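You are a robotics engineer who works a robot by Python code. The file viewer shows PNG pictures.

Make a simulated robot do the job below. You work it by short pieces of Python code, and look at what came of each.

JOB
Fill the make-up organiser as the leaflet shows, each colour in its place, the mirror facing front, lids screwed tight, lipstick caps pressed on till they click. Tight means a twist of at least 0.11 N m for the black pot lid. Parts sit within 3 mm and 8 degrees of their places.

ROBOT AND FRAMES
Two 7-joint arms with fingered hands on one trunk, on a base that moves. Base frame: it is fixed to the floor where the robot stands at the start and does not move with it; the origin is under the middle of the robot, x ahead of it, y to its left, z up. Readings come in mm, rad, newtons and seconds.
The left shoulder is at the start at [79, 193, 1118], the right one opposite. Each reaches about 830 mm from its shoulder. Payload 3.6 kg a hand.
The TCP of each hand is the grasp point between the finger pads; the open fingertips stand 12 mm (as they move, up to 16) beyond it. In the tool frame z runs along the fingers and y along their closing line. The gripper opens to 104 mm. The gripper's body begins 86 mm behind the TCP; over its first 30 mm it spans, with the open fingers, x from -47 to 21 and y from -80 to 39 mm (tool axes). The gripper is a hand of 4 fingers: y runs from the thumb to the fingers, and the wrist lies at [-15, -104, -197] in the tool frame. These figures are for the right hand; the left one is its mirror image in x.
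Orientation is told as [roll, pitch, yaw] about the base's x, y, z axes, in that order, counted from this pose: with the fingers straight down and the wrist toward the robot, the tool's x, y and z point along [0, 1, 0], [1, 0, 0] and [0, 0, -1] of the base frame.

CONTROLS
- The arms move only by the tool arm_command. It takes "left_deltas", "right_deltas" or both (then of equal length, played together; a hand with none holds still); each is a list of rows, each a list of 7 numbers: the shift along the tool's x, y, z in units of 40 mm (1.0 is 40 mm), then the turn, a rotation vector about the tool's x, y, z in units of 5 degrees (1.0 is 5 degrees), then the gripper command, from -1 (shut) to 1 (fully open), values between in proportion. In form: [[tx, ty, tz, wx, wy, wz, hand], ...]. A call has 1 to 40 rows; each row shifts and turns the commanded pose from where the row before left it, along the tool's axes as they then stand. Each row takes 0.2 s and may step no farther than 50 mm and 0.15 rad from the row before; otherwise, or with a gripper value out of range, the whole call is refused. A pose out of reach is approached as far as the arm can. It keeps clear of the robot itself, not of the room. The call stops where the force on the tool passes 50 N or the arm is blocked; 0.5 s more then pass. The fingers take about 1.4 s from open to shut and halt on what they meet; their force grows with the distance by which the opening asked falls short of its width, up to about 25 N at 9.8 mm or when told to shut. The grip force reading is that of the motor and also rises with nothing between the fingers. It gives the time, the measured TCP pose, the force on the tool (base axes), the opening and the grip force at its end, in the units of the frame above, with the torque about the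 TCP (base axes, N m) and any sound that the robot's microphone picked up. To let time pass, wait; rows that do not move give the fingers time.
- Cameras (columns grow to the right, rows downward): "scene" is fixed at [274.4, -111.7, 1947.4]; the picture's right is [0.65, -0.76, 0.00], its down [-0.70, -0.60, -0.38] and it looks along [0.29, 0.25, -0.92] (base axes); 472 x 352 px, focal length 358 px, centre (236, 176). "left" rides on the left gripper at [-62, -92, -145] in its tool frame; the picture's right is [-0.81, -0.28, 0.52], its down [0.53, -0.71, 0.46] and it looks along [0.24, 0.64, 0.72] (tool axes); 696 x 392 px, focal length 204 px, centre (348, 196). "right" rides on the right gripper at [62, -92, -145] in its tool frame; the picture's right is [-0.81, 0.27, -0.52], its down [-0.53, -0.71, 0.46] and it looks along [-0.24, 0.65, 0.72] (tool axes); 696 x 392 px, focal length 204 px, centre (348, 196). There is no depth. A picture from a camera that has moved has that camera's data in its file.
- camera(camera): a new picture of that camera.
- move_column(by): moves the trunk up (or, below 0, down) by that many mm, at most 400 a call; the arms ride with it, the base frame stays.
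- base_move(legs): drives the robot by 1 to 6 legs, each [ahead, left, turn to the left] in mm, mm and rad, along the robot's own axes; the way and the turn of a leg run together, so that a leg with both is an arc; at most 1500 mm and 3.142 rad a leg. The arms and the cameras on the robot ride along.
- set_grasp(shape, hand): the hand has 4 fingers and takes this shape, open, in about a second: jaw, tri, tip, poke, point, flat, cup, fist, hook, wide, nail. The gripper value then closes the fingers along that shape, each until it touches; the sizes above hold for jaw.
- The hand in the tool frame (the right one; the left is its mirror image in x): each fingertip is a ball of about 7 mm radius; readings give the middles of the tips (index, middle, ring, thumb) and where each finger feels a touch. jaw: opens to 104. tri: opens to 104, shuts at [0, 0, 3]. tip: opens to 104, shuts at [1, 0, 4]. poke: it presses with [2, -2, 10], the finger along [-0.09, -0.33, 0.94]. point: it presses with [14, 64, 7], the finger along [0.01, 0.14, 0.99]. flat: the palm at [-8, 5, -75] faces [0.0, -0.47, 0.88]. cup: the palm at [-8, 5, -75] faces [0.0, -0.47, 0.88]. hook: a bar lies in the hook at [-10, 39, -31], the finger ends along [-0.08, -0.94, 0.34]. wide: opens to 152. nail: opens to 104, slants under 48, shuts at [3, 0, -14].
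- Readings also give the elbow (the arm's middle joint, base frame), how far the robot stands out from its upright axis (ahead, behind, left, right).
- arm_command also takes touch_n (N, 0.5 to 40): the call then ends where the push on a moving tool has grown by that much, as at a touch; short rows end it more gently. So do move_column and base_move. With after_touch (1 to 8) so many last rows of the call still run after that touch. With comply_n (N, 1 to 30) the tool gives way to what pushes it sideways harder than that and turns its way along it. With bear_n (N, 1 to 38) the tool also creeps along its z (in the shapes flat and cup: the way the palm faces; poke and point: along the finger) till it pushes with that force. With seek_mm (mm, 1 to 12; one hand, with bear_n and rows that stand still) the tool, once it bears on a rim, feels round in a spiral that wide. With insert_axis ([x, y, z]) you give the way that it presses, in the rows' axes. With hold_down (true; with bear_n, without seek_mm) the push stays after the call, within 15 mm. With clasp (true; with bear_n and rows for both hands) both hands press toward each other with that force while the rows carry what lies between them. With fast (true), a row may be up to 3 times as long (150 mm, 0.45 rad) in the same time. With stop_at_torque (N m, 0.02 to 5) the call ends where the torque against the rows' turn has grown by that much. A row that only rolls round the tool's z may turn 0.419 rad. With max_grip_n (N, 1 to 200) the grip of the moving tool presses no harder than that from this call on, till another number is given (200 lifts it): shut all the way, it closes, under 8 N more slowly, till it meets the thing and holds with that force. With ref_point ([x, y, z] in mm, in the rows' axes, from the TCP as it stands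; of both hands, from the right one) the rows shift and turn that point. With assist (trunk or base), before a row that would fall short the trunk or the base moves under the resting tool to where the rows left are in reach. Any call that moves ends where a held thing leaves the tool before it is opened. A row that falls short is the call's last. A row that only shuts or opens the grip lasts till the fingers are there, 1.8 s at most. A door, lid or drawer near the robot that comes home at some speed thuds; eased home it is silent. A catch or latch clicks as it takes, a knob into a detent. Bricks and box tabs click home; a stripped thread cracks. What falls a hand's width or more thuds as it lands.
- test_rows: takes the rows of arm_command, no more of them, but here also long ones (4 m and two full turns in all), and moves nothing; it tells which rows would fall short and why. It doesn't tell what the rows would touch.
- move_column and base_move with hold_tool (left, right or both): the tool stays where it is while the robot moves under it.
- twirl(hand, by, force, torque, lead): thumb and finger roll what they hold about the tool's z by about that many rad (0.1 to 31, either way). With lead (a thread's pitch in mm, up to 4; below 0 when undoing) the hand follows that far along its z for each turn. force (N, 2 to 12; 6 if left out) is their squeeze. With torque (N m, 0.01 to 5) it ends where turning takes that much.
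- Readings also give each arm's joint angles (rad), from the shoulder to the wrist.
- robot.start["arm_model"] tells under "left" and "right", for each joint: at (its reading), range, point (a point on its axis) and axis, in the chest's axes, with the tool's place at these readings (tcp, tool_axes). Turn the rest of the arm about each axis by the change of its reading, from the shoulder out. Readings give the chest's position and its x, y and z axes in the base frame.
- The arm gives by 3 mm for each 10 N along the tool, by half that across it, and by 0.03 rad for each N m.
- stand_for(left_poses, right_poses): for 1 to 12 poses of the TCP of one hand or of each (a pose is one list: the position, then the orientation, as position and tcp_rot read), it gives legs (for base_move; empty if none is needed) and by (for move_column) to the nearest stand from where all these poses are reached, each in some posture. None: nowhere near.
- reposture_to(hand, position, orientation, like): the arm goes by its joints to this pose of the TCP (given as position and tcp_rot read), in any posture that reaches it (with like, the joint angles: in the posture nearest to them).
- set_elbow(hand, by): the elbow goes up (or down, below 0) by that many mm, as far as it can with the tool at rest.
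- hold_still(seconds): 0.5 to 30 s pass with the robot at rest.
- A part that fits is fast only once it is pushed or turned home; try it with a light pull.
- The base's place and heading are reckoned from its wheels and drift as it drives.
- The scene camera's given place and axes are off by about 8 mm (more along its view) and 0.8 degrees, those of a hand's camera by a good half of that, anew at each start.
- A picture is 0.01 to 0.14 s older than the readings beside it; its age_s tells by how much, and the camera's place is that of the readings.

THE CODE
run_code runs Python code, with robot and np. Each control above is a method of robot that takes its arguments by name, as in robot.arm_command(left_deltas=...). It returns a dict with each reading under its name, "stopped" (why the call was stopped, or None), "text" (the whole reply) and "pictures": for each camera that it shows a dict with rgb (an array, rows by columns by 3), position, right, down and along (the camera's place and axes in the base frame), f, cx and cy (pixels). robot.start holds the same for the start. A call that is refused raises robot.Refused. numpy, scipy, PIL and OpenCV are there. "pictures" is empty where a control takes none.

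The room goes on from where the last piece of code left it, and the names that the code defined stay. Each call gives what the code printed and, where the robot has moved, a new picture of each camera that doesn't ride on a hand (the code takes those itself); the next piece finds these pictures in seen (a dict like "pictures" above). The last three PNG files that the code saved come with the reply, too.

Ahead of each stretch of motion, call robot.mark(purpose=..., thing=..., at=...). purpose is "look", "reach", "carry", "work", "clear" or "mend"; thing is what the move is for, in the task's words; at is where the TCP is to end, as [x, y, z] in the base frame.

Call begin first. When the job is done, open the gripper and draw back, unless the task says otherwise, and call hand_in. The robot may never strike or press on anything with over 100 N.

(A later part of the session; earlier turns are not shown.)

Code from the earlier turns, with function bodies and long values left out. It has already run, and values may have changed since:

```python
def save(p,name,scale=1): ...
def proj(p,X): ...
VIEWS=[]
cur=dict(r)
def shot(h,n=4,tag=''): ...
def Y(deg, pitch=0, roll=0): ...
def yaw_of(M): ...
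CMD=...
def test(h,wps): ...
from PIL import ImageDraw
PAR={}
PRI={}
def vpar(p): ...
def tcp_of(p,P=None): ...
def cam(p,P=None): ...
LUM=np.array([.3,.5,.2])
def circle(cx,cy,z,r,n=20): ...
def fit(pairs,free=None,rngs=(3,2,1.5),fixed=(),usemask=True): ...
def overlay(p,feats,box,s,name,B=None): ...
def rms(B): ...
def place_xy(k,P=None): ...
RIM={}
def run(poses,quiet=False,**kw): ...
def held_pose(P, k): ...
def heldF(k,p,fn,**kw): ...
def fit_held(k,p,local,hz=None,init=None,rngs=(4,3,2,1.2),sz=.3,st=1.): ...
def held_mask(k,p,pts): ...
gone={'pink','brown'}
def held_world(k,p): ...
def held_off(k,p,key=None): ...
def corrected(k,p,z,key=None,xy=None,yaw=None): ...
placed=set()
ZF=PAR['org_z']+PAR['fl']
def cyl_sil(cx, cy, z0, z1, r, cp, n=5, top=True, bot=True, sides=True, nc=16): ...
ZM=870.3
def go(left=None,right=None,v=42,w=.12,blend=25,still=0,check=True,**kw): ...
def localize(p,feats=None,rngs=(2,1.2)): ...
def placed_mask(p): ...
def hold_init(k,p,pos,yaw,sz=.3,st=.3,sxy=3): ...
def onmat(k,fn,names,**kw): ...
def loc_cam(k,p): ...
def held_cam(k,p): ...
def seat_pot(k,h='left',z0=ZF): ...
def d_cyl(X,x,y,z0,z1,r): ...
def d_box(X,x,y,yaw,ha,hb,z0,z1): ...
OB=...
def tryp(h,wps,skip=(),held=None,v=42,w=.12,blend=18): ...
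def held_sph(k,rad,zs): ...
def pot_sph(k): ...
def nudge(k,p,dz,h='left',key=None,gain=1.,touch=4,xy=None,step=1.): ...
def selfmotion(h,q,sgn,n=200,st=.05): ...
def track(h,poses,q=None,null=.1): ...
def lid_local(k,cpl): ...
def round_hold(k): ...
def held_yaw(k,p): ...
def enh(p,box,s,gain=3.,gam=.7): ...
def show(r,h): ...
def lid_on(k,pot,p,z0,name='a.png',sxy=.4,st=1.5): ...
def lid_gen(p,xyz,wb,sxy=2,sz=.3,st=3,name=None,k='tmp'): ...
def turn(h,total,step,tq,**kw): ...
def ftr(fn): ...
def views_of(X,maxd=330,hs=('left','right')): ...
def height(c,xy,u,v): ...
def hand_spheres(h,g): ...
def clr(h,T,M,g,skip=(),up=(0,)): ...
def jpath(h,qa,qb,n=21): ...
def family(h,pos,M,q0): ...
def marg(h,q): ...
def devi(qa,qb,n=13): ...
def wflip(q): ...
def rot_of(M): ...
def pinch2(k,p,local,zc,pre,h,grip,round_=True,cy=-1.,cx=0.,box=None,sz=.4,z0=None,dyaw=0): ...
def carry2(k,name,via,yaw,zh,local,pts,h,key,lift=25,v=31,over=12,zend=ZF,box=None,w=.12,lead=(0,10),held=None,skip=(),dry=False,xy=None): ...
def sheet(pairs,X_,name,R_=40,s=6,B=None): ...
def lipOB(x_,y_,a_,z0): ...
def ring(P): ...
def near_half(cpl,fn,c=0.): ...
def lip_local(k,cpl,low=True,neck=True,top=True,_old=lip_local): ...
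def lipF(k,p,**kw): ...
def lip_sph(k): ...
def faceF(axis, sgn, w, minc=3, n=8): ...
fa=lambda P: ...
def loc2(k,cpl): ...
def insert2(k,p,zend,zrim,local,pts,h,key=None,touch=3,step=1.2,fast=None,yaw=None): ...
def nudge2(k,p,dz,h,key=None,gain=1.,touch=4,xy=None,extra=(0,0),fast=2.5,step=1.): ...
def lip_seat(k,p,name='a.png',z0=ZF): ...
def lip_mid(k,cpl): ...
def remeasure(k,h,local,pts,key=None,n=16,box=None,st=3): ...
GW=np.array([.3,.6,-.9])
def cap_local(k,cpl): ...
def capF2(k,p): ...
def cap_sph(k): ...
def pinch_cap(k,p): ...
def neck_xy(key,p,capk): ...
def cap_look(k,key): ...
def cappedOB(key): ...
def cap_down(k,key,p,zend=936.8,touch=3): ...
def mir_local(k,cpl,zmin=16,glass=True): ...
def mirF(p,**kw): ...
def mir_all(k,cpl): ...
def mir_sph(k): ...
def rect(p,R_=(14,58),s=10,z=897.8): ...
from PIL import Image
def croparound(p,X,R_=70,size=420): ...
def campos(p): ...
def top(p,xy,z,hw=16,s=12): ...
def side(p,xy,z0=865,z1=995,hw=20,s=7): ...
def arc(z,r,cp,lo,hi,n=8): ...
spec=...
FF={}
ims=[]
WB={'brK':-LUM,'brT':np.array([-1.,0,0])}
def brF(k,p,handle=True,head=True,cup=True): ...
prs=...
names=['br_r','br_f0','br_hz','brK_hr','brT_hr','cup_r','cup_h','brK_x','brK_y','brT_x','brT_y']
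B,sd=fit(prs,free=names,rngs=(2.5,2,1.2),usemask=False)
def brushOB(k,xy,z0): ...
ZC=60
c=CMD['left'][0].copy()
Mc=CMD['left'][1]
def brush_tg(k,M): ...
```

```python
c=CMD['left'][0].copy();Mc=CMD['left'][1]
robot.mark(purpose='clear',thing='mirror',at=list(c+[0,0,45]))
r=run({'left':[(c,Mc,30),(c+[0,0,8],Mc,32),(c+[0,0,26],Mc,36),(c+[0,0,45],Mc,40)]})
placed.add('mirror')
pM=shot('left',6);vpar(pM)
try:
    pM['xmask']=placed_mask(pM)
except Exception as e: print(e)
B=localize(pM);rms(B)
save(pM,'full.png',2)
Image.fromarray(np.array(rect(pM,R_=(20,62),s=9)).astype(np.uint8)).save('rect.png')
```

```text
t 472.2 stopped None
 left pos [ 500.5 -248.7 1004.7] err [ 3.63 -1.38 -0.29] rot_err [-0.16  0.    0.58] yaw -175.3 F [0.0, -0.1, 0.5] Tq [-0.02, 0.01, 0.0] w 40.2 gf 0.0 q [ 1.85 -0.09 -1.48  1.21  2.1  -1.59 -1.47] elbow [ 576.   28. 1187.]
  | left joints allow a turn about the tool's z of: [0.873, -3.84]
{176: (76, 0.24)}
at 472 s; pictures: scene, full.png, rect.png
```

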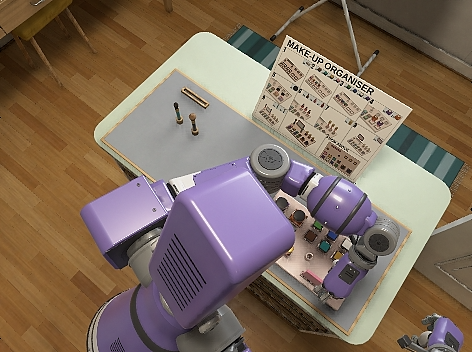

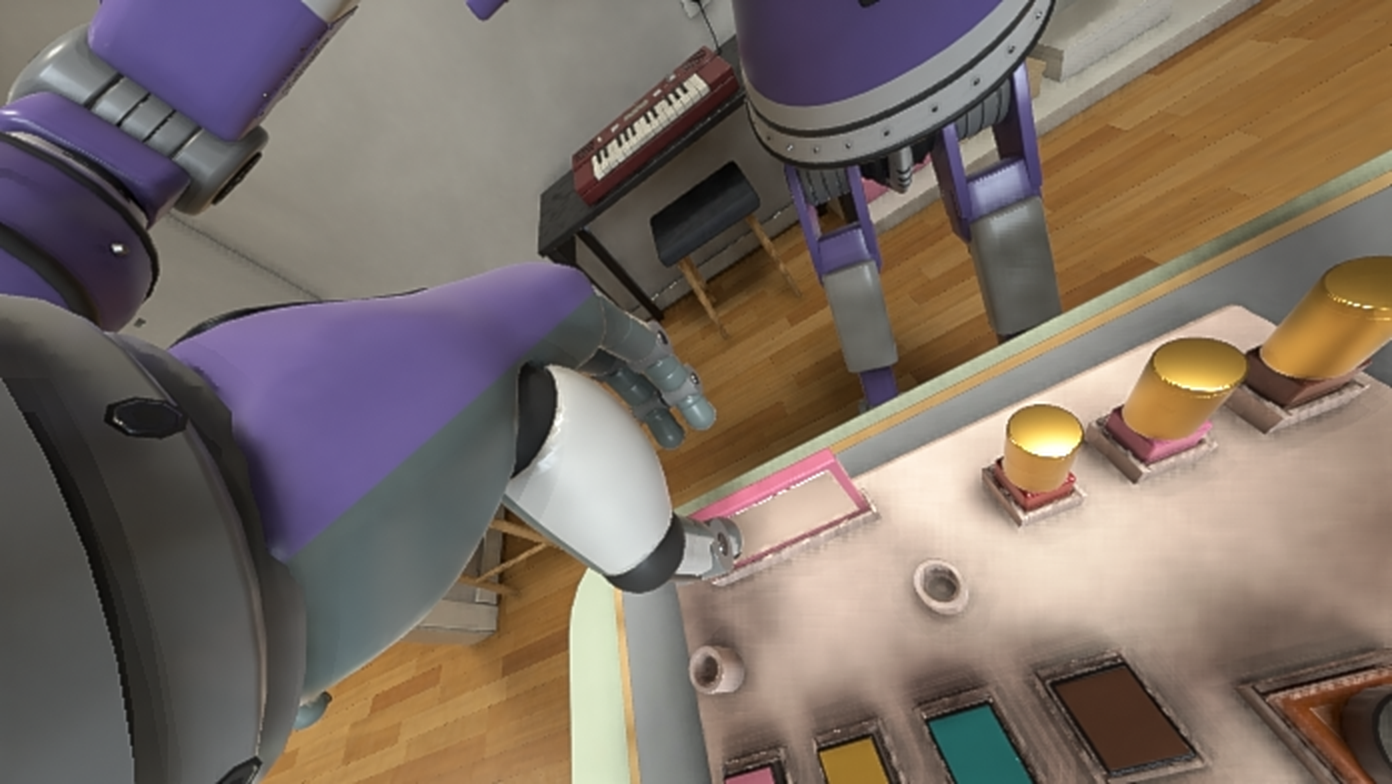

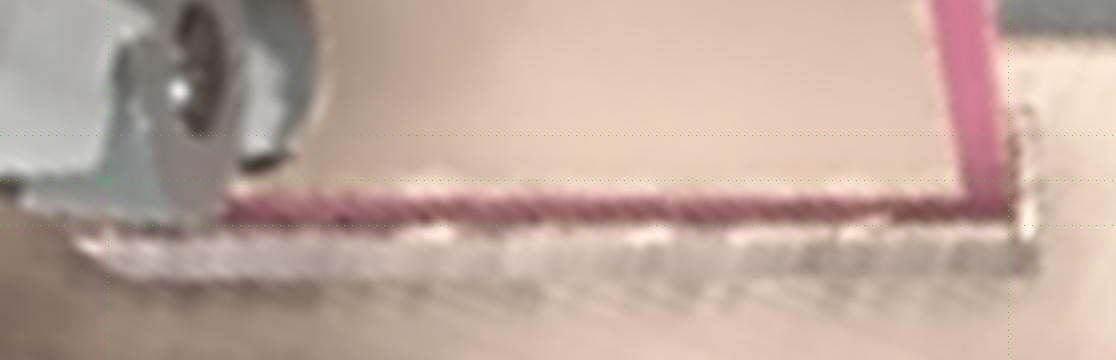

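```python
M=Y(-125);tg=brush_tg('brK',M)
wps=[(np.array([560,-130,1040.]),Y(-165),42),(tg+[-5,-70,100],M,42),(tg+[0,0,80],M,42),(tg+[0,0,25],M,42),(tg+[0,0,.5],M,32)]
robot.mark(purpose='reach',thing='black-handled brush',at=list(tg))
r=go(left=wps,blend=18)
p=shot('left',8);vpar(p)
print(tcp_of(p)[0]-tg, cur['left_fingertips'])
Fs=brF('brK',p,head=False)
overlay(p,Fs,(320,195,410,285),10,'a.png')
```

```text
t 476.5 stopped None
 left pos [646.2 357.3 930.3] err [-1.15 -1.25 -3.9 ] rot_err [-0.09  0.27 -0.08] yaw -125.1 F [-0.4, 0.1, 0.1] Tq [0.05, 0.01, -0.04] w 34.4 gf 6.2 q [ 1.58  1.43 -1.44  1.29  2.15 -1.65 -2.12] elbow [ 440.  438. 1199.]
  | left joints allow a turn about the tool's z of: [1.222, -1.571]
[-1.4  -1.37 -5.05] [[-9.3, 23.5, 2.6], [8.9, 23.4, 3.2], [25.4, -7.4, -56.5], [0.0, -21.6, 1.9]]
at 476 s; pictures: scene, a.png
```

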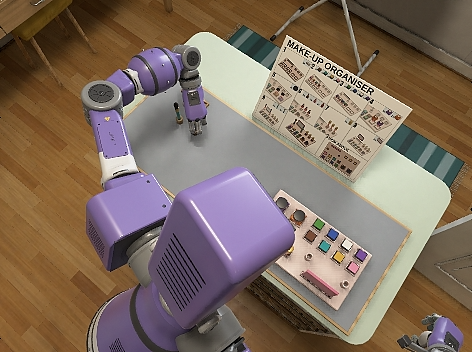

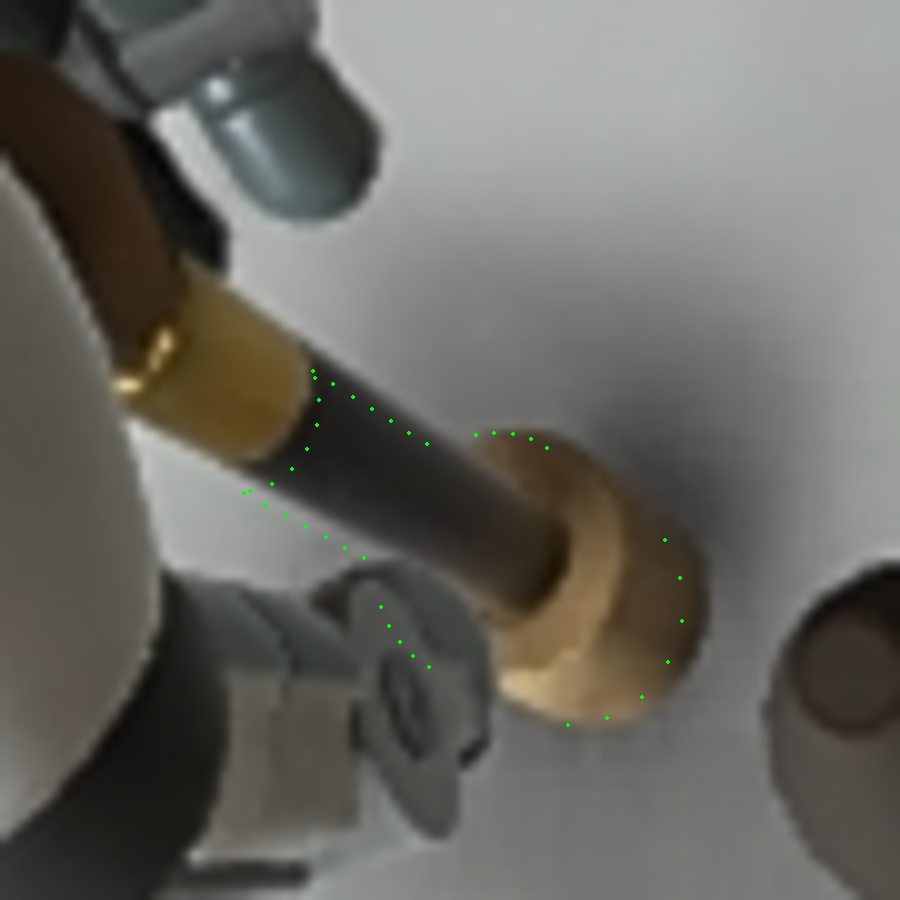

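```python
PAR['br_f0']=66.3;PAR['br_r']=5.65
def brF2(k,p):
    cp=loc_cam(k,p)
    return [onmat(k,lambda P:cyl_sil(0,0,38,P['br_f0']-2,P['br_r'],cp,n=9,top=False,bot=False),['br_r'],w=WB[k],minc=5),
            onmat(k,lambda P:cyl_sil(0,0,70,84,P['br_fr'],cp,n=4,top=False,bot=False),['br_fr'],w=GW,minc=5),
            onmat(k,lambda P:arc(0,P['cup_r'],cp,-1.2,1.2,10),['cup_r'],w=GW,minc=3)]
k='brK'
p=shot('left',10);vpar(p);print(tcp_of(p)[0]-tg)
old=(PAR[k+'_x'],PAR[k+'_y'])
PRI[k+'_x']=(old[0],3);PRI[k+'_y']=(old[1],3)
Fs=brF2(k,p)
B,sd=fit([(p,F) for F in Fs],free=[k+'_x',k+'_y'],rngs=(4,3,2,1.2),usemask=False)
print(old,PAR[k+'_x'],PAR[k+'_y'],sd)
T_,M_=tcp_of(p);print(M_.T@(np.array([PAR[k+'_x'],PAR[k+'_y'],ZM+ZC])-T_))
overlay(p,Fs+brF(k,p,head=False),(320,195,410,285),10,'a.png',B)
```

```text
[-1.4  -1.37 -5.05]
(np.float64(647.3450513142025), np.float64(358.54720100008905)) 646.0084829860652 360.3689393899917 {'brK_x': np.float64(0.05958954387922058), 'brK_y': np.float64(0.1315499114671079)}
[-1.79 -2.64 -1.66]
at 476 s; pictures: a.png
```

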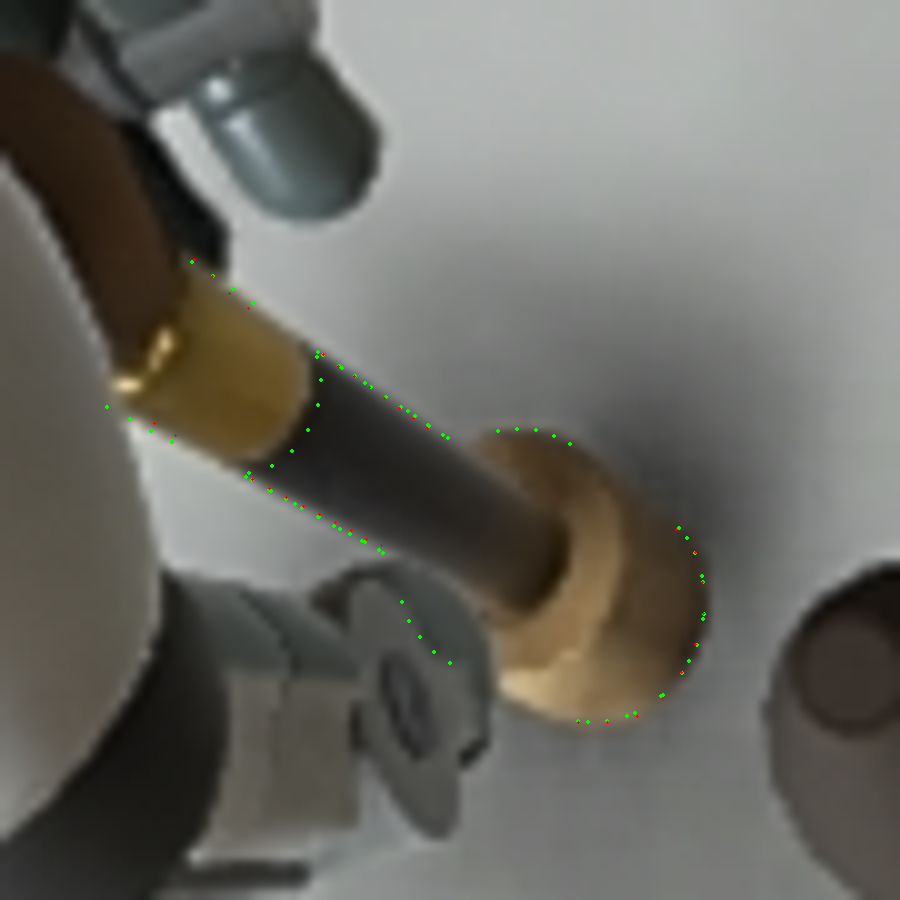

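```python
PAR['br_f0']=67.8
def br_local(k,cpl,bottom=True,z0=2):
    kk=k
    L_=[(lambda P:cyl_sil(0,0,z0,46,P['br_r'],cpl,n=10,top=False,bot=False),dict(w=WB[kk],minc=4)),
        (lambda P:cyl_sil(0,0,69,85,P['br_fr'],cpl,n=4,top=False,bot=False),dict(w=GW,minc=5))]
    if bottom: L_.append((lambda P:arc(0,P['br_r'],cpl,-1.2,1.2,9),dict(w=WB[kk],minc=4)))
    return L_
BRPTS=np.vstack([circle(0,0,z,6.5,12)[0] for z in (-1,85)])
T_,M_=tcp_of(p);d=np.array([PAR[k+'_x'],PAR[k+'_y'],ZM+58.5])-(T_+M_@np.array([0,-.7,3.4]));print(d)
c=CMD['left'];q=c[0]+d
r=run({'left':[(q,c[1],20),(q,c[1],0)]},max_grip_n=12)
p=shot('left',10);vpar(p);print(cur['left_fingertips'],tcp_of(p)[0])
gone.add(k);OB.pop(k,None)
hold_init(k,p,(PAR[k+'_x'],PAR[k+'_y'],ZM),yaw_of(tcp_of(p)[1]),sz=.3,st=1.5);PRI[k+'_ha']=(PAR[k+'_ha'],.01)
Fs,B=fit_held(k,p,br_local(k,held_cam(k,p),bottom=False,z0=36))
overlay(p,Fs+brF(k,p,handle=False,head=False),(320,195,410,285),10,'a.png',B)
```

```text
[-0.32  2.63  3.55]
t 478.2 stopped None
 left pos [645.6 359.6 935.6] err [-1.42 -1.58 -2.15] rot_err [-0.09  0.27 -0.08] yaw -125.1 F [1.2, 0.1, 0.6] Tq [0.04, 0.0, 0.0] w 6.1 gf 7.4 q [ 1.59  1.44 -1.43  1.3   2.15 -1.66 -2.11] elbow [ 438.  442. 1200.]
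  | left_touch: [[-2.8, 3.3, 3.6], [5.3, 4.0, 4.0], -, [0.6, -6.5, 3.8]]
  | left joints allow a turn about the tool's z of: [1.222, -1.571]
[[-7.6, 5.4, 4.9], [9.1, 8.8, 4.1], [25.4, -7.4, -56.5], [0.7, -12.8, 2.7]] [645.35 359.52 933.22]
brK in hand: x 0.80(1.67) y -1.78(2.51) z 62.91(0.30) a 0.00(0.01) rx 0.12(1.28) ry -0.08(0.88) n 12 res 0.12
at 478 s; pictures: scene, a.png
```

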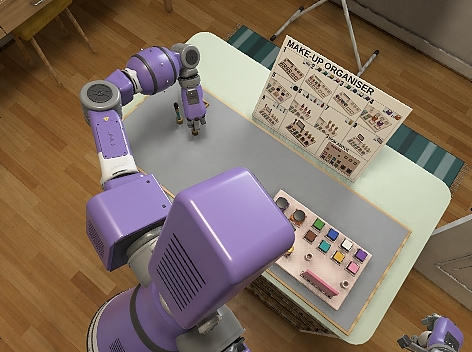

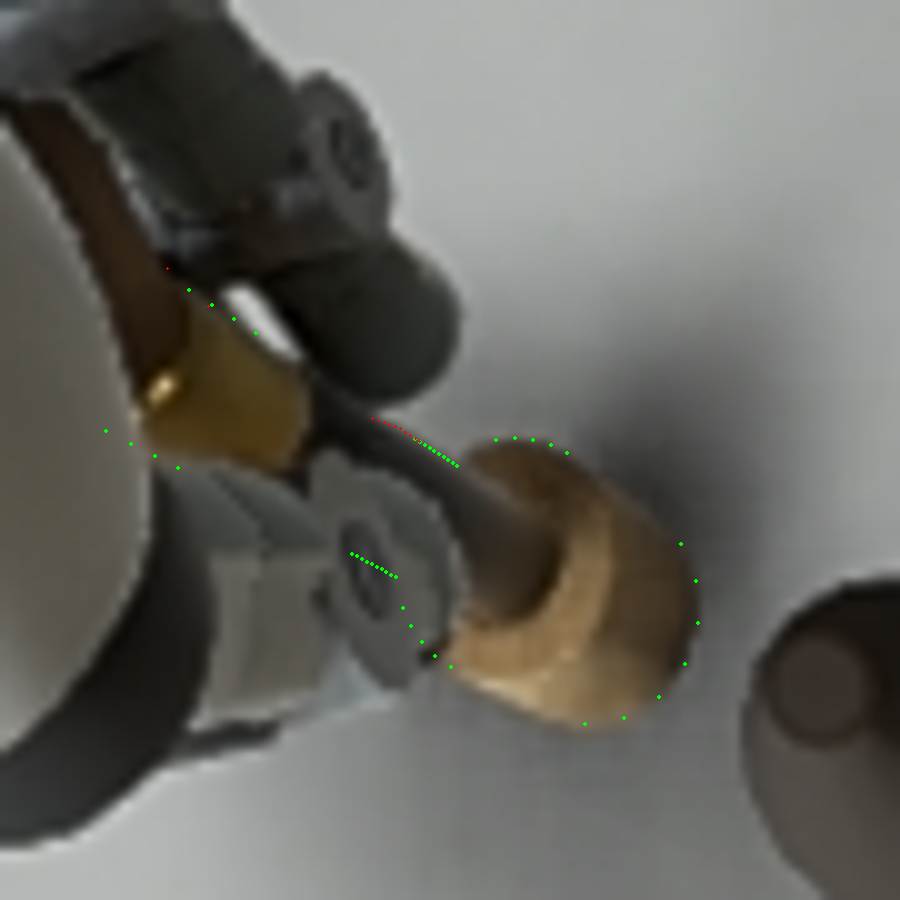

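```python
c=CMD['left'];q=c[0].copy()
robot.mark(purpose='carry',thing='black-handled brush',at=list(np.r_[place_xy('brK'),ZF+63]))
r=run({'left':[(q+[0,0,z],c[1],0) for z in (0.5,3,8,15,23,33,42)]})
p=shot('left',10);vpar(p);print(cur['left_fingertips'],tcp_of(p)[0])
PRI[k+'_hrx']=(0,3);PRI[k+'_hry']=(0,3)
Fs,B=fit_held(k,p,br_local(k,held_cam(k,p)),rngs=(3,2,1.2))
overlay(p,Fs+brF(k,p,handle=False,head=False),(320,195,410,285),10,'a.png',B)
```

```text
t 480.0 stopped None
 left pos [645.9 361.8 976.9] err [-1.12  0.62 -2.85] rot_err [ 0.    0.21 -0.08] yaw -125.1 F [-0.2, 0.5, -0.1] Tq [-0.01, -0.02, 0.0] w 4.6 gf 8.4 q [ 1.65  1.47 -1.36  1.33  2.14 -1.76 -2.04] elbow [ 430.  441. 1210.]
  | left_touch: [[-4.4, 2.7, 3.5], [6.0, 4.9, 3.6], -, [0.0, -5.8, 2.7]]
  | left joints allow a turn about the tool's z of: [1.222, -1.745]
[[-7.9, 5.8, 3.3], [8.1, 8.5, 4.1], [24.8, -3.9, -65.1], [-1.2, -11.0, 3.3]] [646.11 361.51 975.77]
brK in hand: x 0.19(0.15) y -0.01(0.21) z 62.88(0.30) a 0.00(0.01) rx -0.30(2.22) ry -1.02(1.47) n 28 res 0.11
at 480 s; pictures: scene, a.png
```

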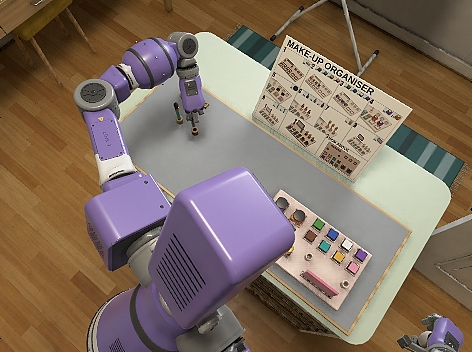

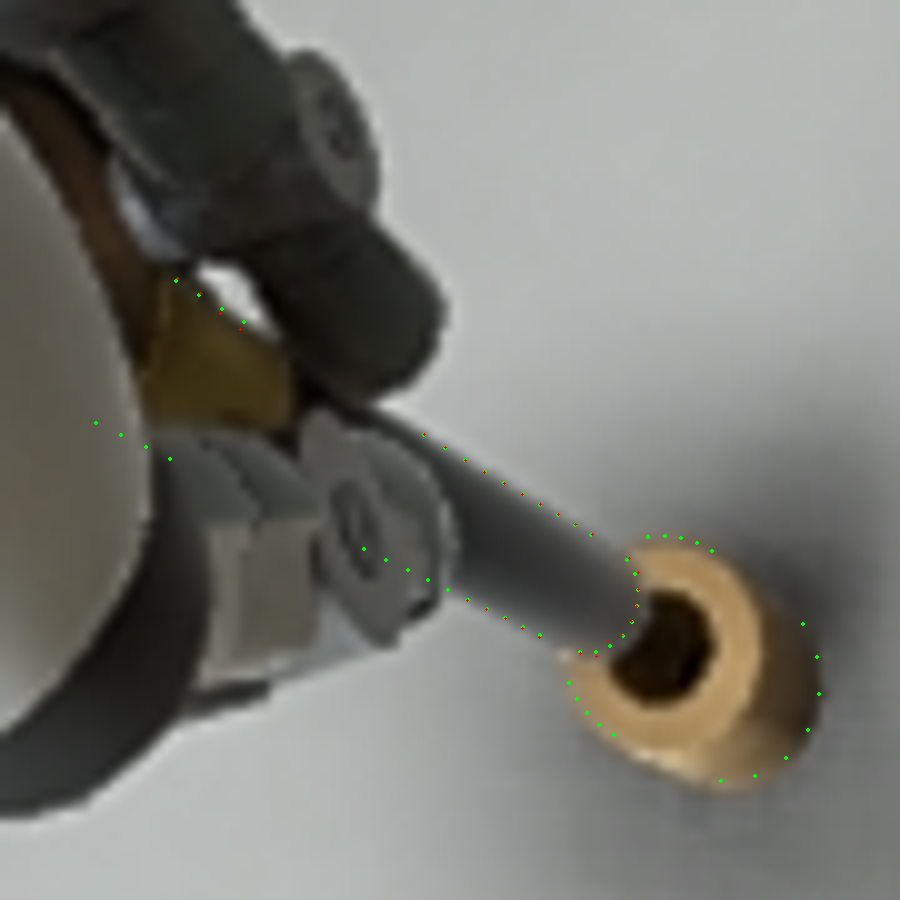

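```python
print(RIM.keys())
PAR[k+'_hrx']=0.;PAR[k+'_hry']=0.
via=[(np.array([640,290,1015.]),Y(-125),0),(np.array([600,-180,1015.]),Y(-115),0)]
tp,Mp=carry2(k,'black-handled brush',via,-112,917.5,br_local,BRPTS,'left','brK',lift=0,dry=True,lead=(4,12),over=12)
print(tp,yaw_of(Mp))
P_=tryp('left',via+[(tp+[4,12,12],Mp,0),(tp,Mp,0)],v=31,blend=14)
```

```text
dict_keys(['brown', 'teal', 'gold', 'pink', 'green', 'blue', 'white', 'purple', 'ppot', 'opot', 'lbrown', 'lpink', 'lred', 'brT', 'brK', 'mirror'])
[ 555.14 -309.97  981.58] -112.00027493516572
clearance {}
24 every row is in reach
left fingertips at the last pose, as now bent (base frame): [[548.0, -313.0, 977.0], [563.0, -322.0, 976.0], [582.0, -316.0, 1045.0], [561.0, -301.0, 977.0]]
at 480 s; pictures: scene
```

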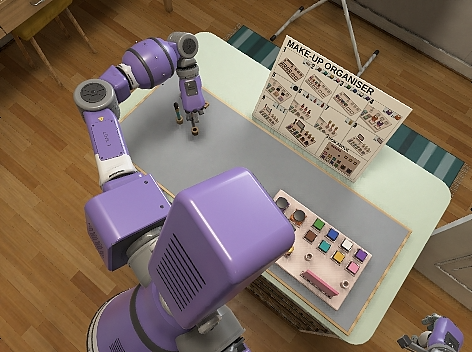

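```python
PRI[k+'_hrx']=(0,3);PRI[k+'_hry']=(0,3)
p=carry2(k,'black-handled brush',via,-112,917.5,br_local,BRPTS,'left','brK',lift=0,lead=(4,12),over=12)
Fs=[heldF(k,p,fn,**kw) for fn,kw in br_local(k,held_cam(k,p))]
overlay(p,Fs+[RIM[k]],(320,195,410,285),10,'b.png')
```

```text
t 485.2 stopped None
 left pos [ 556.  -312.6  979.6] err [ 0.86 -2.63 -1.98] rot_err [0.05 0.29 0.1 ] yaw -111.9 F [0.2, 0.2, 0.1] Tq [-0.01, 0.01, 0.0] w 5.3 gf 8.5 q [ 1.88  0.05 -1.58  1.4   1.73 -0.93 -0.42] elbow [ 595.   67. 1190.]
  | left_touch: [[-4.4, 4.2, 3.1], [4.1, 5.3, 4.1], -, [1.1, -4.2, 3.4]]
  | left joints allow a turn about the tool's z of: [0.873, -2.269]
{181: (67, 0.19)}
brK in hand: x 2.46(0.18) y -0.02(0.24) z 62.94(0.30) a 0.00(0.01) rx 4.07(1.63) ry 0.18(0.95) n 22 res 0.13
off from place [ 2.81 -2.27]  z 916.2  yaw off -24.01 tilt [-1.46 -3.7 ]
[0.49, 0.03, 1.05, 0.24, -0.23, -0.43] [[-9.2, 5.4, 3.0], [8.1, 8.5, 4.1], [24.8, -3.9, -65.1], [1.3, -9.9, 1.9]]
at 485 s; pictures: scene, a.png, b.png
```

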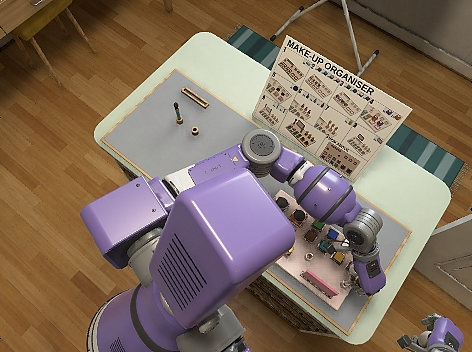

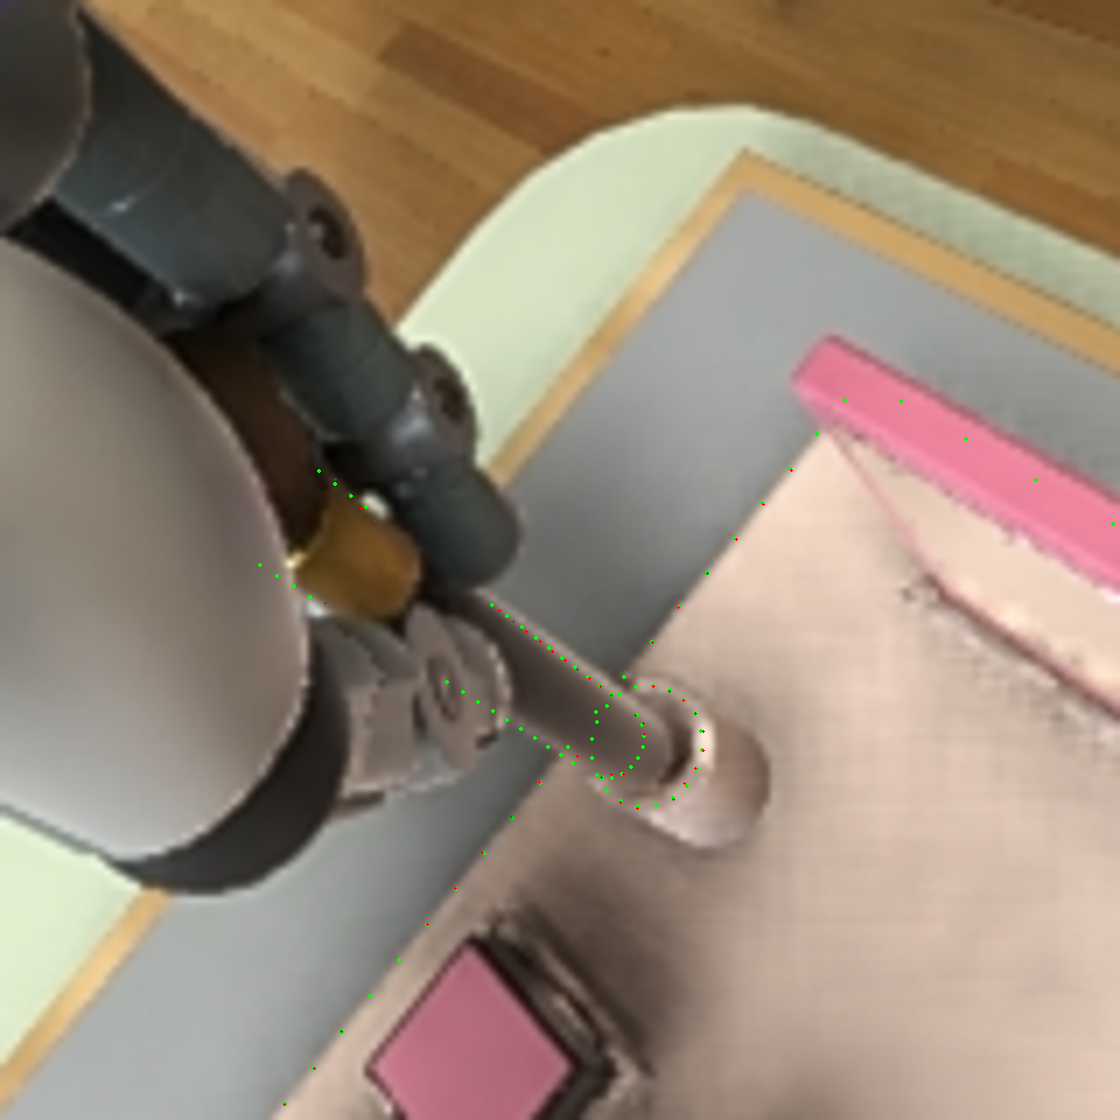

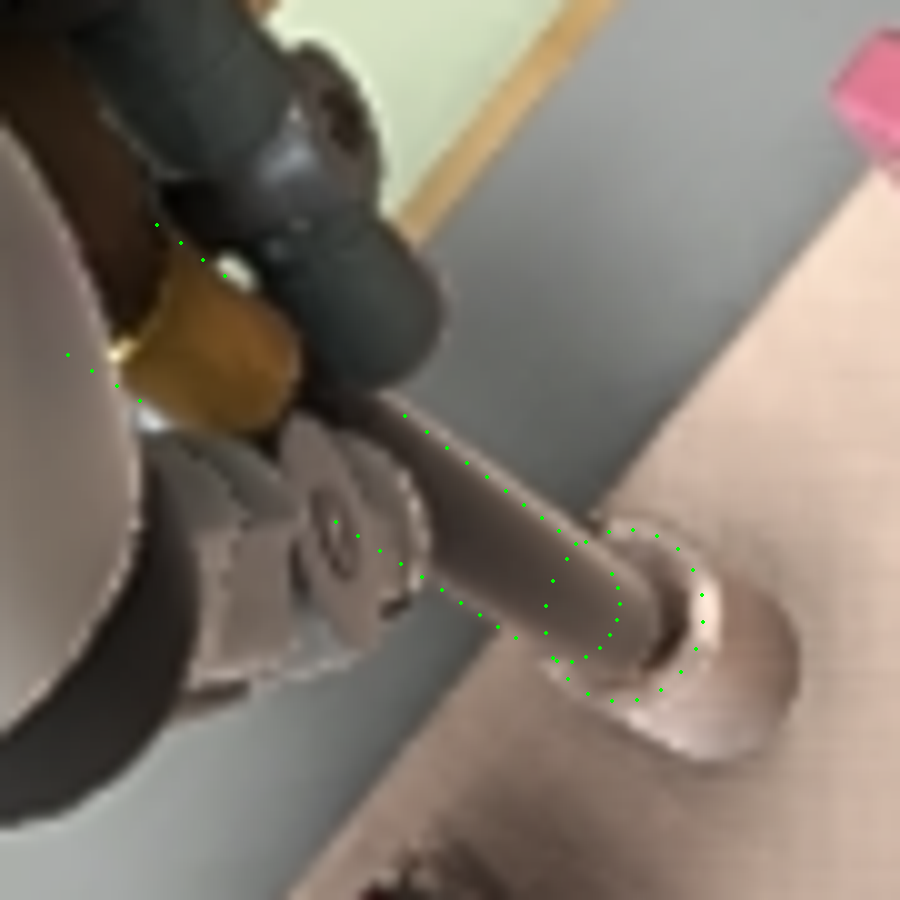

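```python
pK=shot('left',20);vpar(pK);pK['xmask']=held_mask(k,pK,BRPTS+[0,0,0])|placed_mask(pK)
m_=np.zeros((392,696),bool);m_[240:268,368:390]=True
B=localize(pK);rms(B);print([round(float(PAR[f"v{pK['id']}_{a}{k_}"]),2) for a in'tr' for k_ in range(3)],tcp_of(pK)[0])
def cropg(p,box,s,name,g=5,gain=1.25,pts=()):
    x0,y0,x1,y1=box
    im=Image.fromarray(np.clip(p['rgb']*gain,0,255).astype(np.uint8)).crop(box).resize(((x1-x0)*s,(y1-y0)*s),Image.BICUBIC);d=ImageDraw.Draw(im)
    for u in range(x0,x1,g):
        d.text(((u-x0)*s+2,2),str(u),fill=(255,255,0))
        for v in range(y0,y1,g): d.point(((u-x0)*s,(v-y0)*s),fill=(0,255,255))
    for v in range(y0,y1,g): d.text((2,(v-y0)*s+2),str(v),fill=(255,255,0))
    for u,v in pts: d.ellipse([(u-x0)*s-1.5,(v-y0)*s-1.5,(u-x0)*s+1.5,(v-y0)*s+1.5],fill=(0,255,0))
    im.save(name)
cropg(pK,(325,210,405,275),18,'a.png')
print(cur['left_fingertips'],cur.get('left_touch'))
```

```text
{182: (68, 0.19)}
[0.49, 0.02, 1.02, 0.34, -0.33, -0.39] [ 556.08 -312.61  979.13]
[[-9.2, 5.4, 3.0], [8.1, 8.5, 4.1], [24.8, -3.9, -65.1], [1.3, -9.9, 1.9]] [[-4.4, 4.2, 3.1], [4.1, 5.3, 4.1], None, [1.1, -4.2, 3.4]]
at 485 s; pictures: a.png
```

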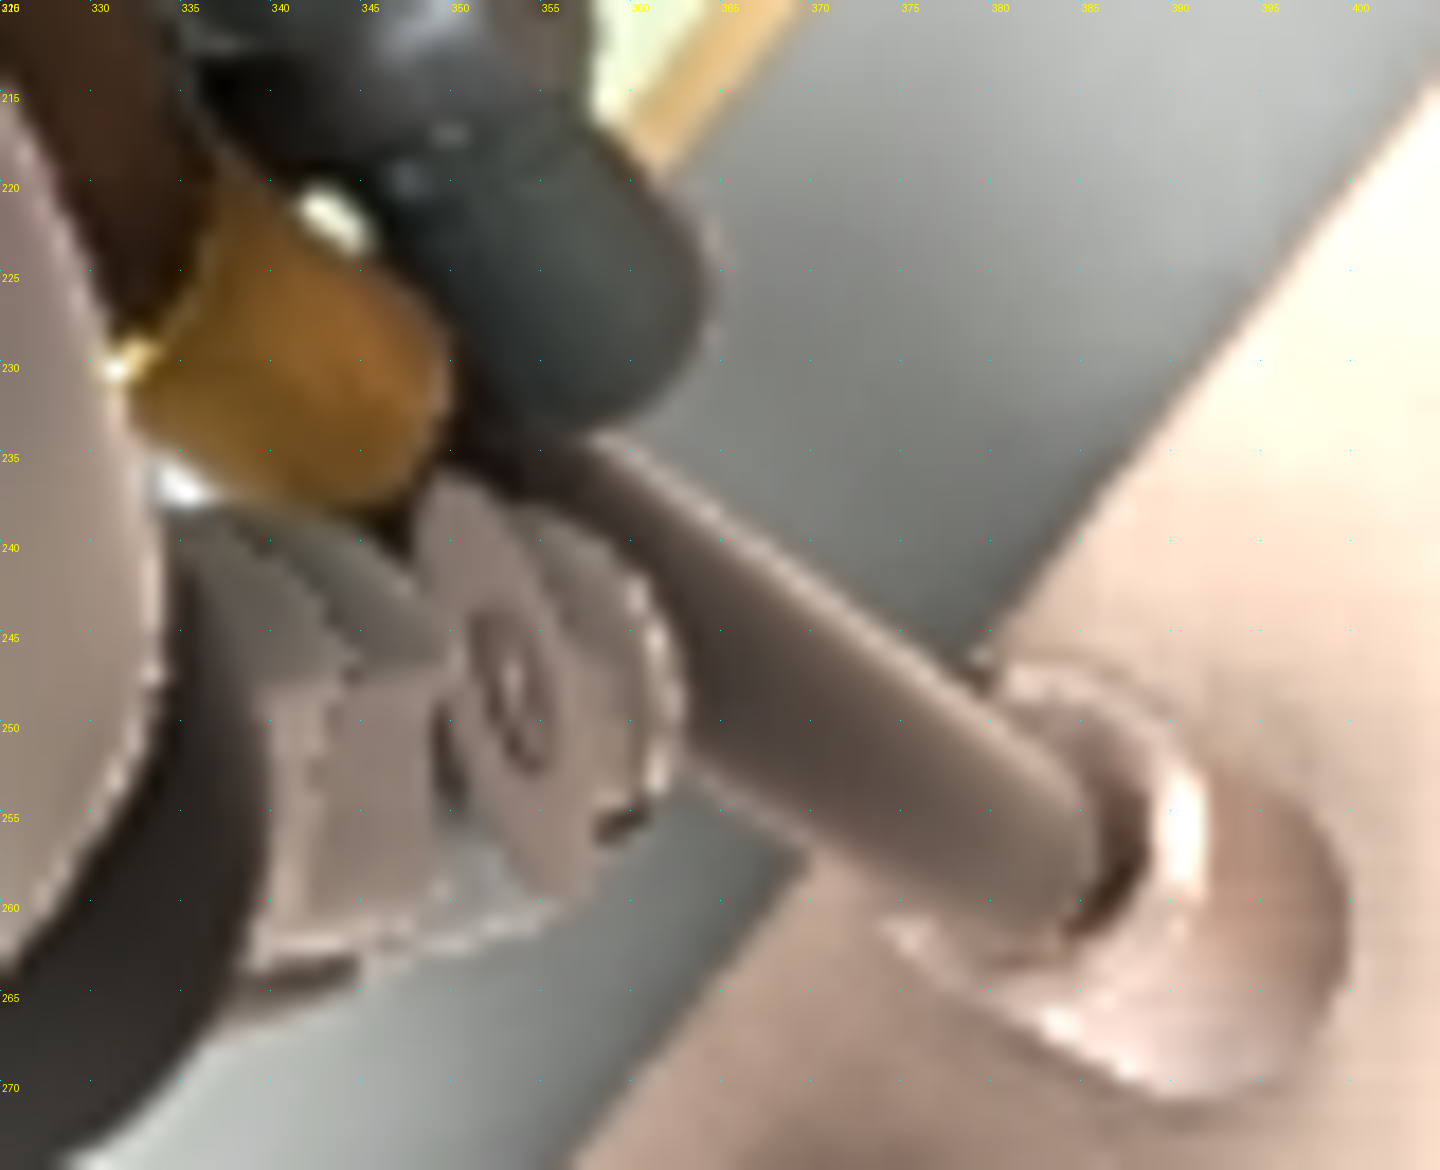

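```python
from scipy.optimize import least_squares
def seg_dist(C,q):
    a,b=C[:-1],C[1:];d=b-a;t=np.clip(((q-a)*d).sum(1)/(d*d).sum(1),0,1);e=q-(a+t[:,None]*d);n=np.linalg.norm(e,axis=1);j=n.argmin()
    return n[j]*np.sign(d[j,0]*e[j,1]-d[j,1]*e[j,0])
def br_curves(k,p,P):
    T,M=tcp_of(p);t,Ro=held_pose(P,k);W=M@Ro;X0=T+M@t;c=cam(p);cp=W.T@(c['position']-X0)
    a0=np.arctan2(cp[1],cp[0]);D=np.hypot(cp[0],cp[1]);out={}
    def pr(X): return proj(c,X0+np.array(X)@W.T)
    for nm,r_,z0,z1 in (('h',P['br_r'],-5,68),('f',P['br_fr'],60,95)):
        b=np.arccos(r_/D)
        for s_,n2 in((-1,'a'),(1,'b')):
            o=np.array([np.cos(a0+s_*b),np.sin(a0+s_*b)])*r_;out[nm+n2]=pr([[*o,z0],[*o,z1]])
    for nm,r_,z in(('bot',P['br_r'],0),('f0',P['br_fr'],P['br_f0']),('f1',P['br_fr'],P['br_f1'])):
        out[nm]=pr(arc(z,r_,cp,-1.6,1.6,25)[0])
    return out
def br_fit(k,p,obs,gc,sg=.7,hz0=None,shz=1.5):
    nm=[k+'_h'+n for n in('x','y','z','rx','ry')];hz0=PAR[k+'_hz'] if hz0 is None else hz0
    def res(v):
        P=dict(PAR);P.update(zip(nm,v));C=br_curves(k,p,P);o=[]
        for key,pts in obs.items():
            for q in pts:
                q=np.array(q,float)
                if key in('h','f'): o.append(min((seg_dist(C[key+'a'],q),seg_dist(C[key+'b'],q)),key=abs)/.35)
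                else: o.append(seg_dist(C[key],q)/(.35 if key=='bot' else .6))
        t,Ro=held_pose(P,k);ax=Ro[:,2];g=t+ax*(3.4-t[2])/ax[2]
        return np.r_[o,(g[:2]-gc)/sg,(v[2]-hz0)/shz]
    s=least_squares(res,[PAR[n] for n in nm]);PAR.update(zip(nm,s.x));sd=np.sqrt(np.diag(np.linalg.inv(s.jac.T@s.jac)))
    print('fit',np.round(s.x,2),'sd',np.round(sd,2),'\nres',np.round(s.fun,1));held_off(k,p)
    return br_curves(k,p,PAR)
def circ3(T3):
    A=np.array([t[:2] for t in T3 if t is not None],float)
    return least_squares(lambda c:np.linalg.norm(A-c,axis=1)-5.3,[0,0]).x
px=lambda L_,x0=325,y0=210,s=18:[(x0+a/s,y0+b/s) for a,b in L_]
obs={'h':px([(620,437),(760,535),(900,635),(1040,745),(700,783),(800,845),(940,925)]),'bot':px([(1085,810),(1093,860),(1075,910),(1030,940)]),
     'f0':px([(450,380),(435,455),(390,505)]),'f':px([(330,243),(180,468)])}
gc=circ3(cur['left_touch']);print(gc)
C_=br_fit(k,pK,obs,gc,hz0=62.9)
pts=np.vstack([c if len(c)>2 else np.linspace(c[0],c[1],20) for c in C_.values()]+[proj(cam(pK),circle(*place_xy(k),910.6,r_,30)[0]) for r_ in(7.8,10.3)])
cropg(pK,(325,210,405,275),18,'a.png',pts=pts)
```

```text
[0.3  1.31]
fit [-1.   -3.19 62.7   4.19 -1.03] sd [0.28 0.36 0.81 0.32 0.25] 
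res [ 1.5  1.7  1.6  0.3 -0.9 -1.1 -0.4 -1.2 -0.2  0.6  0.2 -0.3  0.3  0.1 -1.4  0.1 -0.3 -0.2 -0.1]
off from place [0.78 1.96]  z 916.4  yaw off -24.05 tilt [-0.38 -4.27]
at 485 s; pictures: a.png
```

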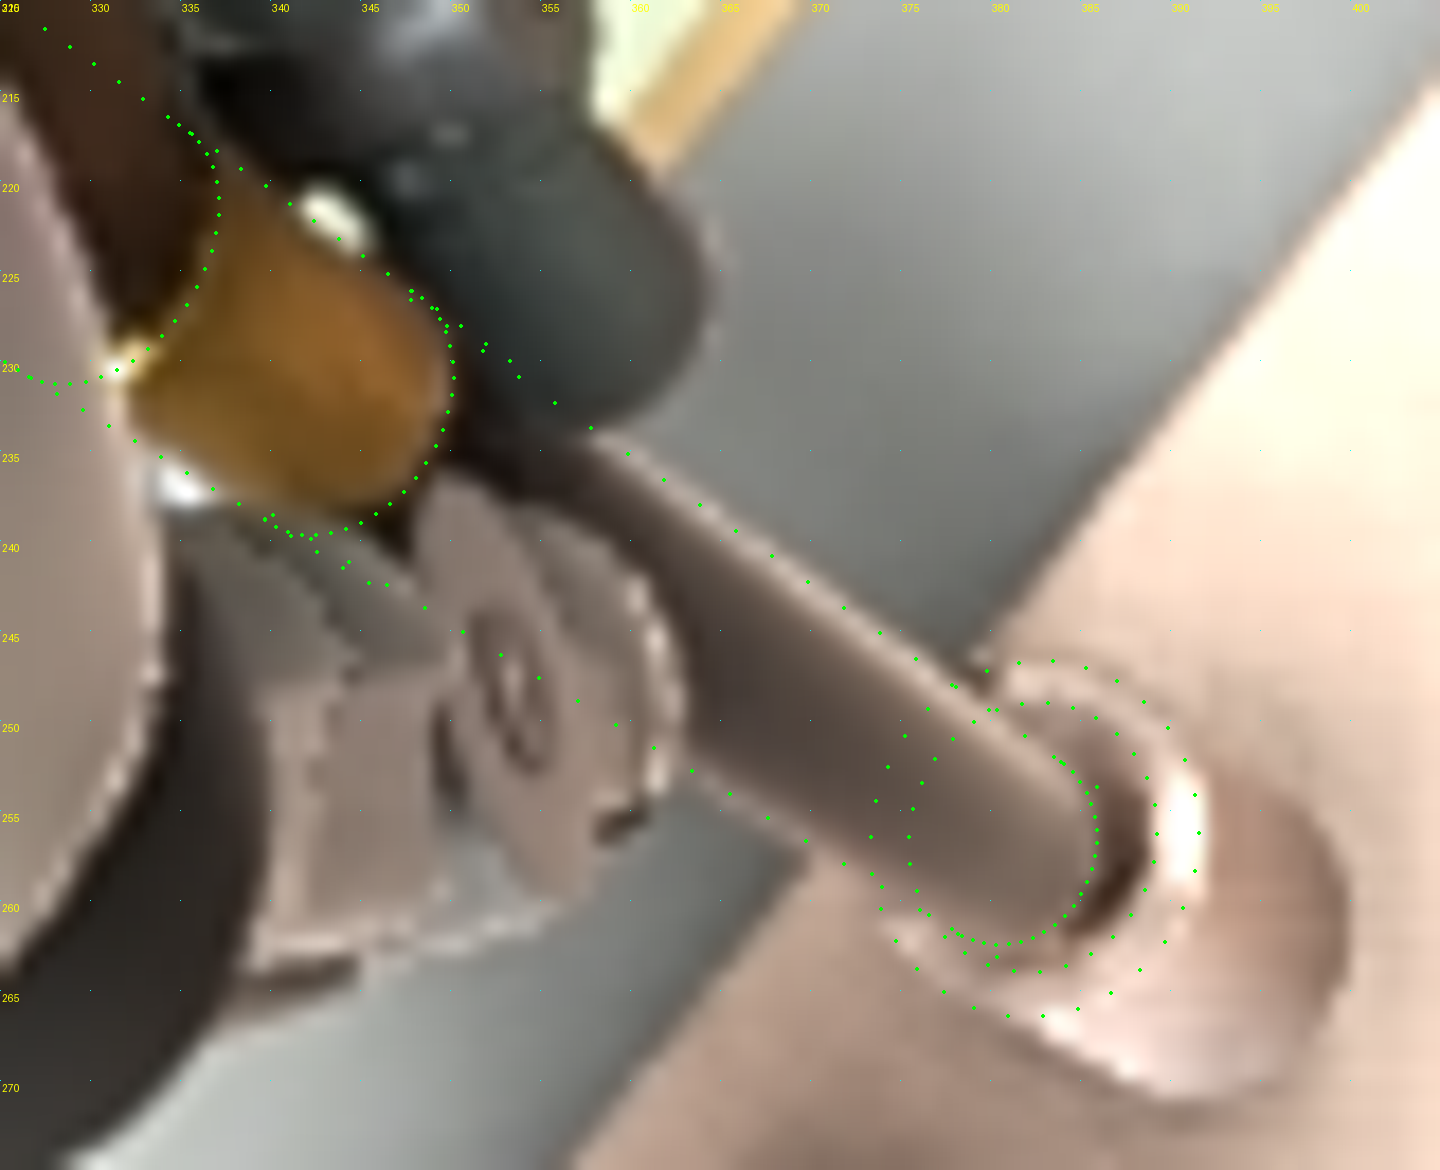

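```python
def br_insert(k,p,zend=ZF-1.5,zrim=910.6,touch=3):
    X,W=held_world(k,p);yw=np.degrees(np.arctan2(W[1,0],W[0,0]))
    tp,Mp=corrected(k,p,zend,k,yaw=yw);topp=tp+[0,0,zrim+1.5-zend];c=CMD['left']
    mid=np.array([topp[0],topp[1],(c[0][2]+topp[2])/2+.5]);P_=[(mid,Mp,0),(topp,Mp,0)];z=topp[2]
    while z>tp[2]+.01:
        z=max(tp[2],z-(1.5 if topp[2]-z<5.5 or z-tp[2]<5 else 3.5));P_.append((np.r_[topp[:2],z],Mp,0))
    print(c[0],topp,len(P_))
    return run({'left':P_},touch_n=touch)
r=br_insert(k,pK)
p=shot('left',12);vpar(p);p['xmask']=held_mask(k,p,BRPTS)|placed_mask(p);B=localize(p);rms(B);held_off(k,p)
C_=br_curves(k,p,PAR)
pts=np.vstack([c if len(c)>2 else np.linspace(c[0],c[1],20) for c in C_.values()]+[proj(cam(p),circle(*place_xy(k),910.6,r_,30)[0]) for r_ in(7.8,10.3)])
cropg(p,(325,210,405,275),14,'a.png',pts=pts)
```

```text
[ 555.14 -309.97  981.58] [ 554.78 -307.25  977.32] 14
t 488.4 stopped stopped in row 14 (left hand): the force on the tool changed by as much as was asked; the commanded pose now lies on the row's line, as far along as the tool got
 left pos [ 556.6 -307.8  949.7] err [ 1.82 -0.55 -2.45] rot_err [-0.02 -0.    0.13] yaw -112.0 F [-0.3, -0.4, 1.2] Tq [-0.03, 0.0, -0.01] w 4.3 gf 9.4 q [ 1.79  0.11 -1.59  1.46  1.67 -0.84 -0.46] elbow [ 595.   87. 1164.]
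  | left_touch: [[-4.2, 4.5, 3.8], [4.7, 4.7, 3.6], -, [0.8, -3.9, 1.9]]
  | left joints allow a turn about the tool's z of: [1.047, -2.443]
  | stopped in row 14 (left hand): the force on the tool changed by as much as was asked; the commanded pose now lies on the row's line, as far along as the tool got
{183: (66, 0.19)}
off from place [2.04 2.02]  z 887.7  yaw off -23.83 tilt [-0.29  0.06]
at 488 s; pictures: scene, a.png
```

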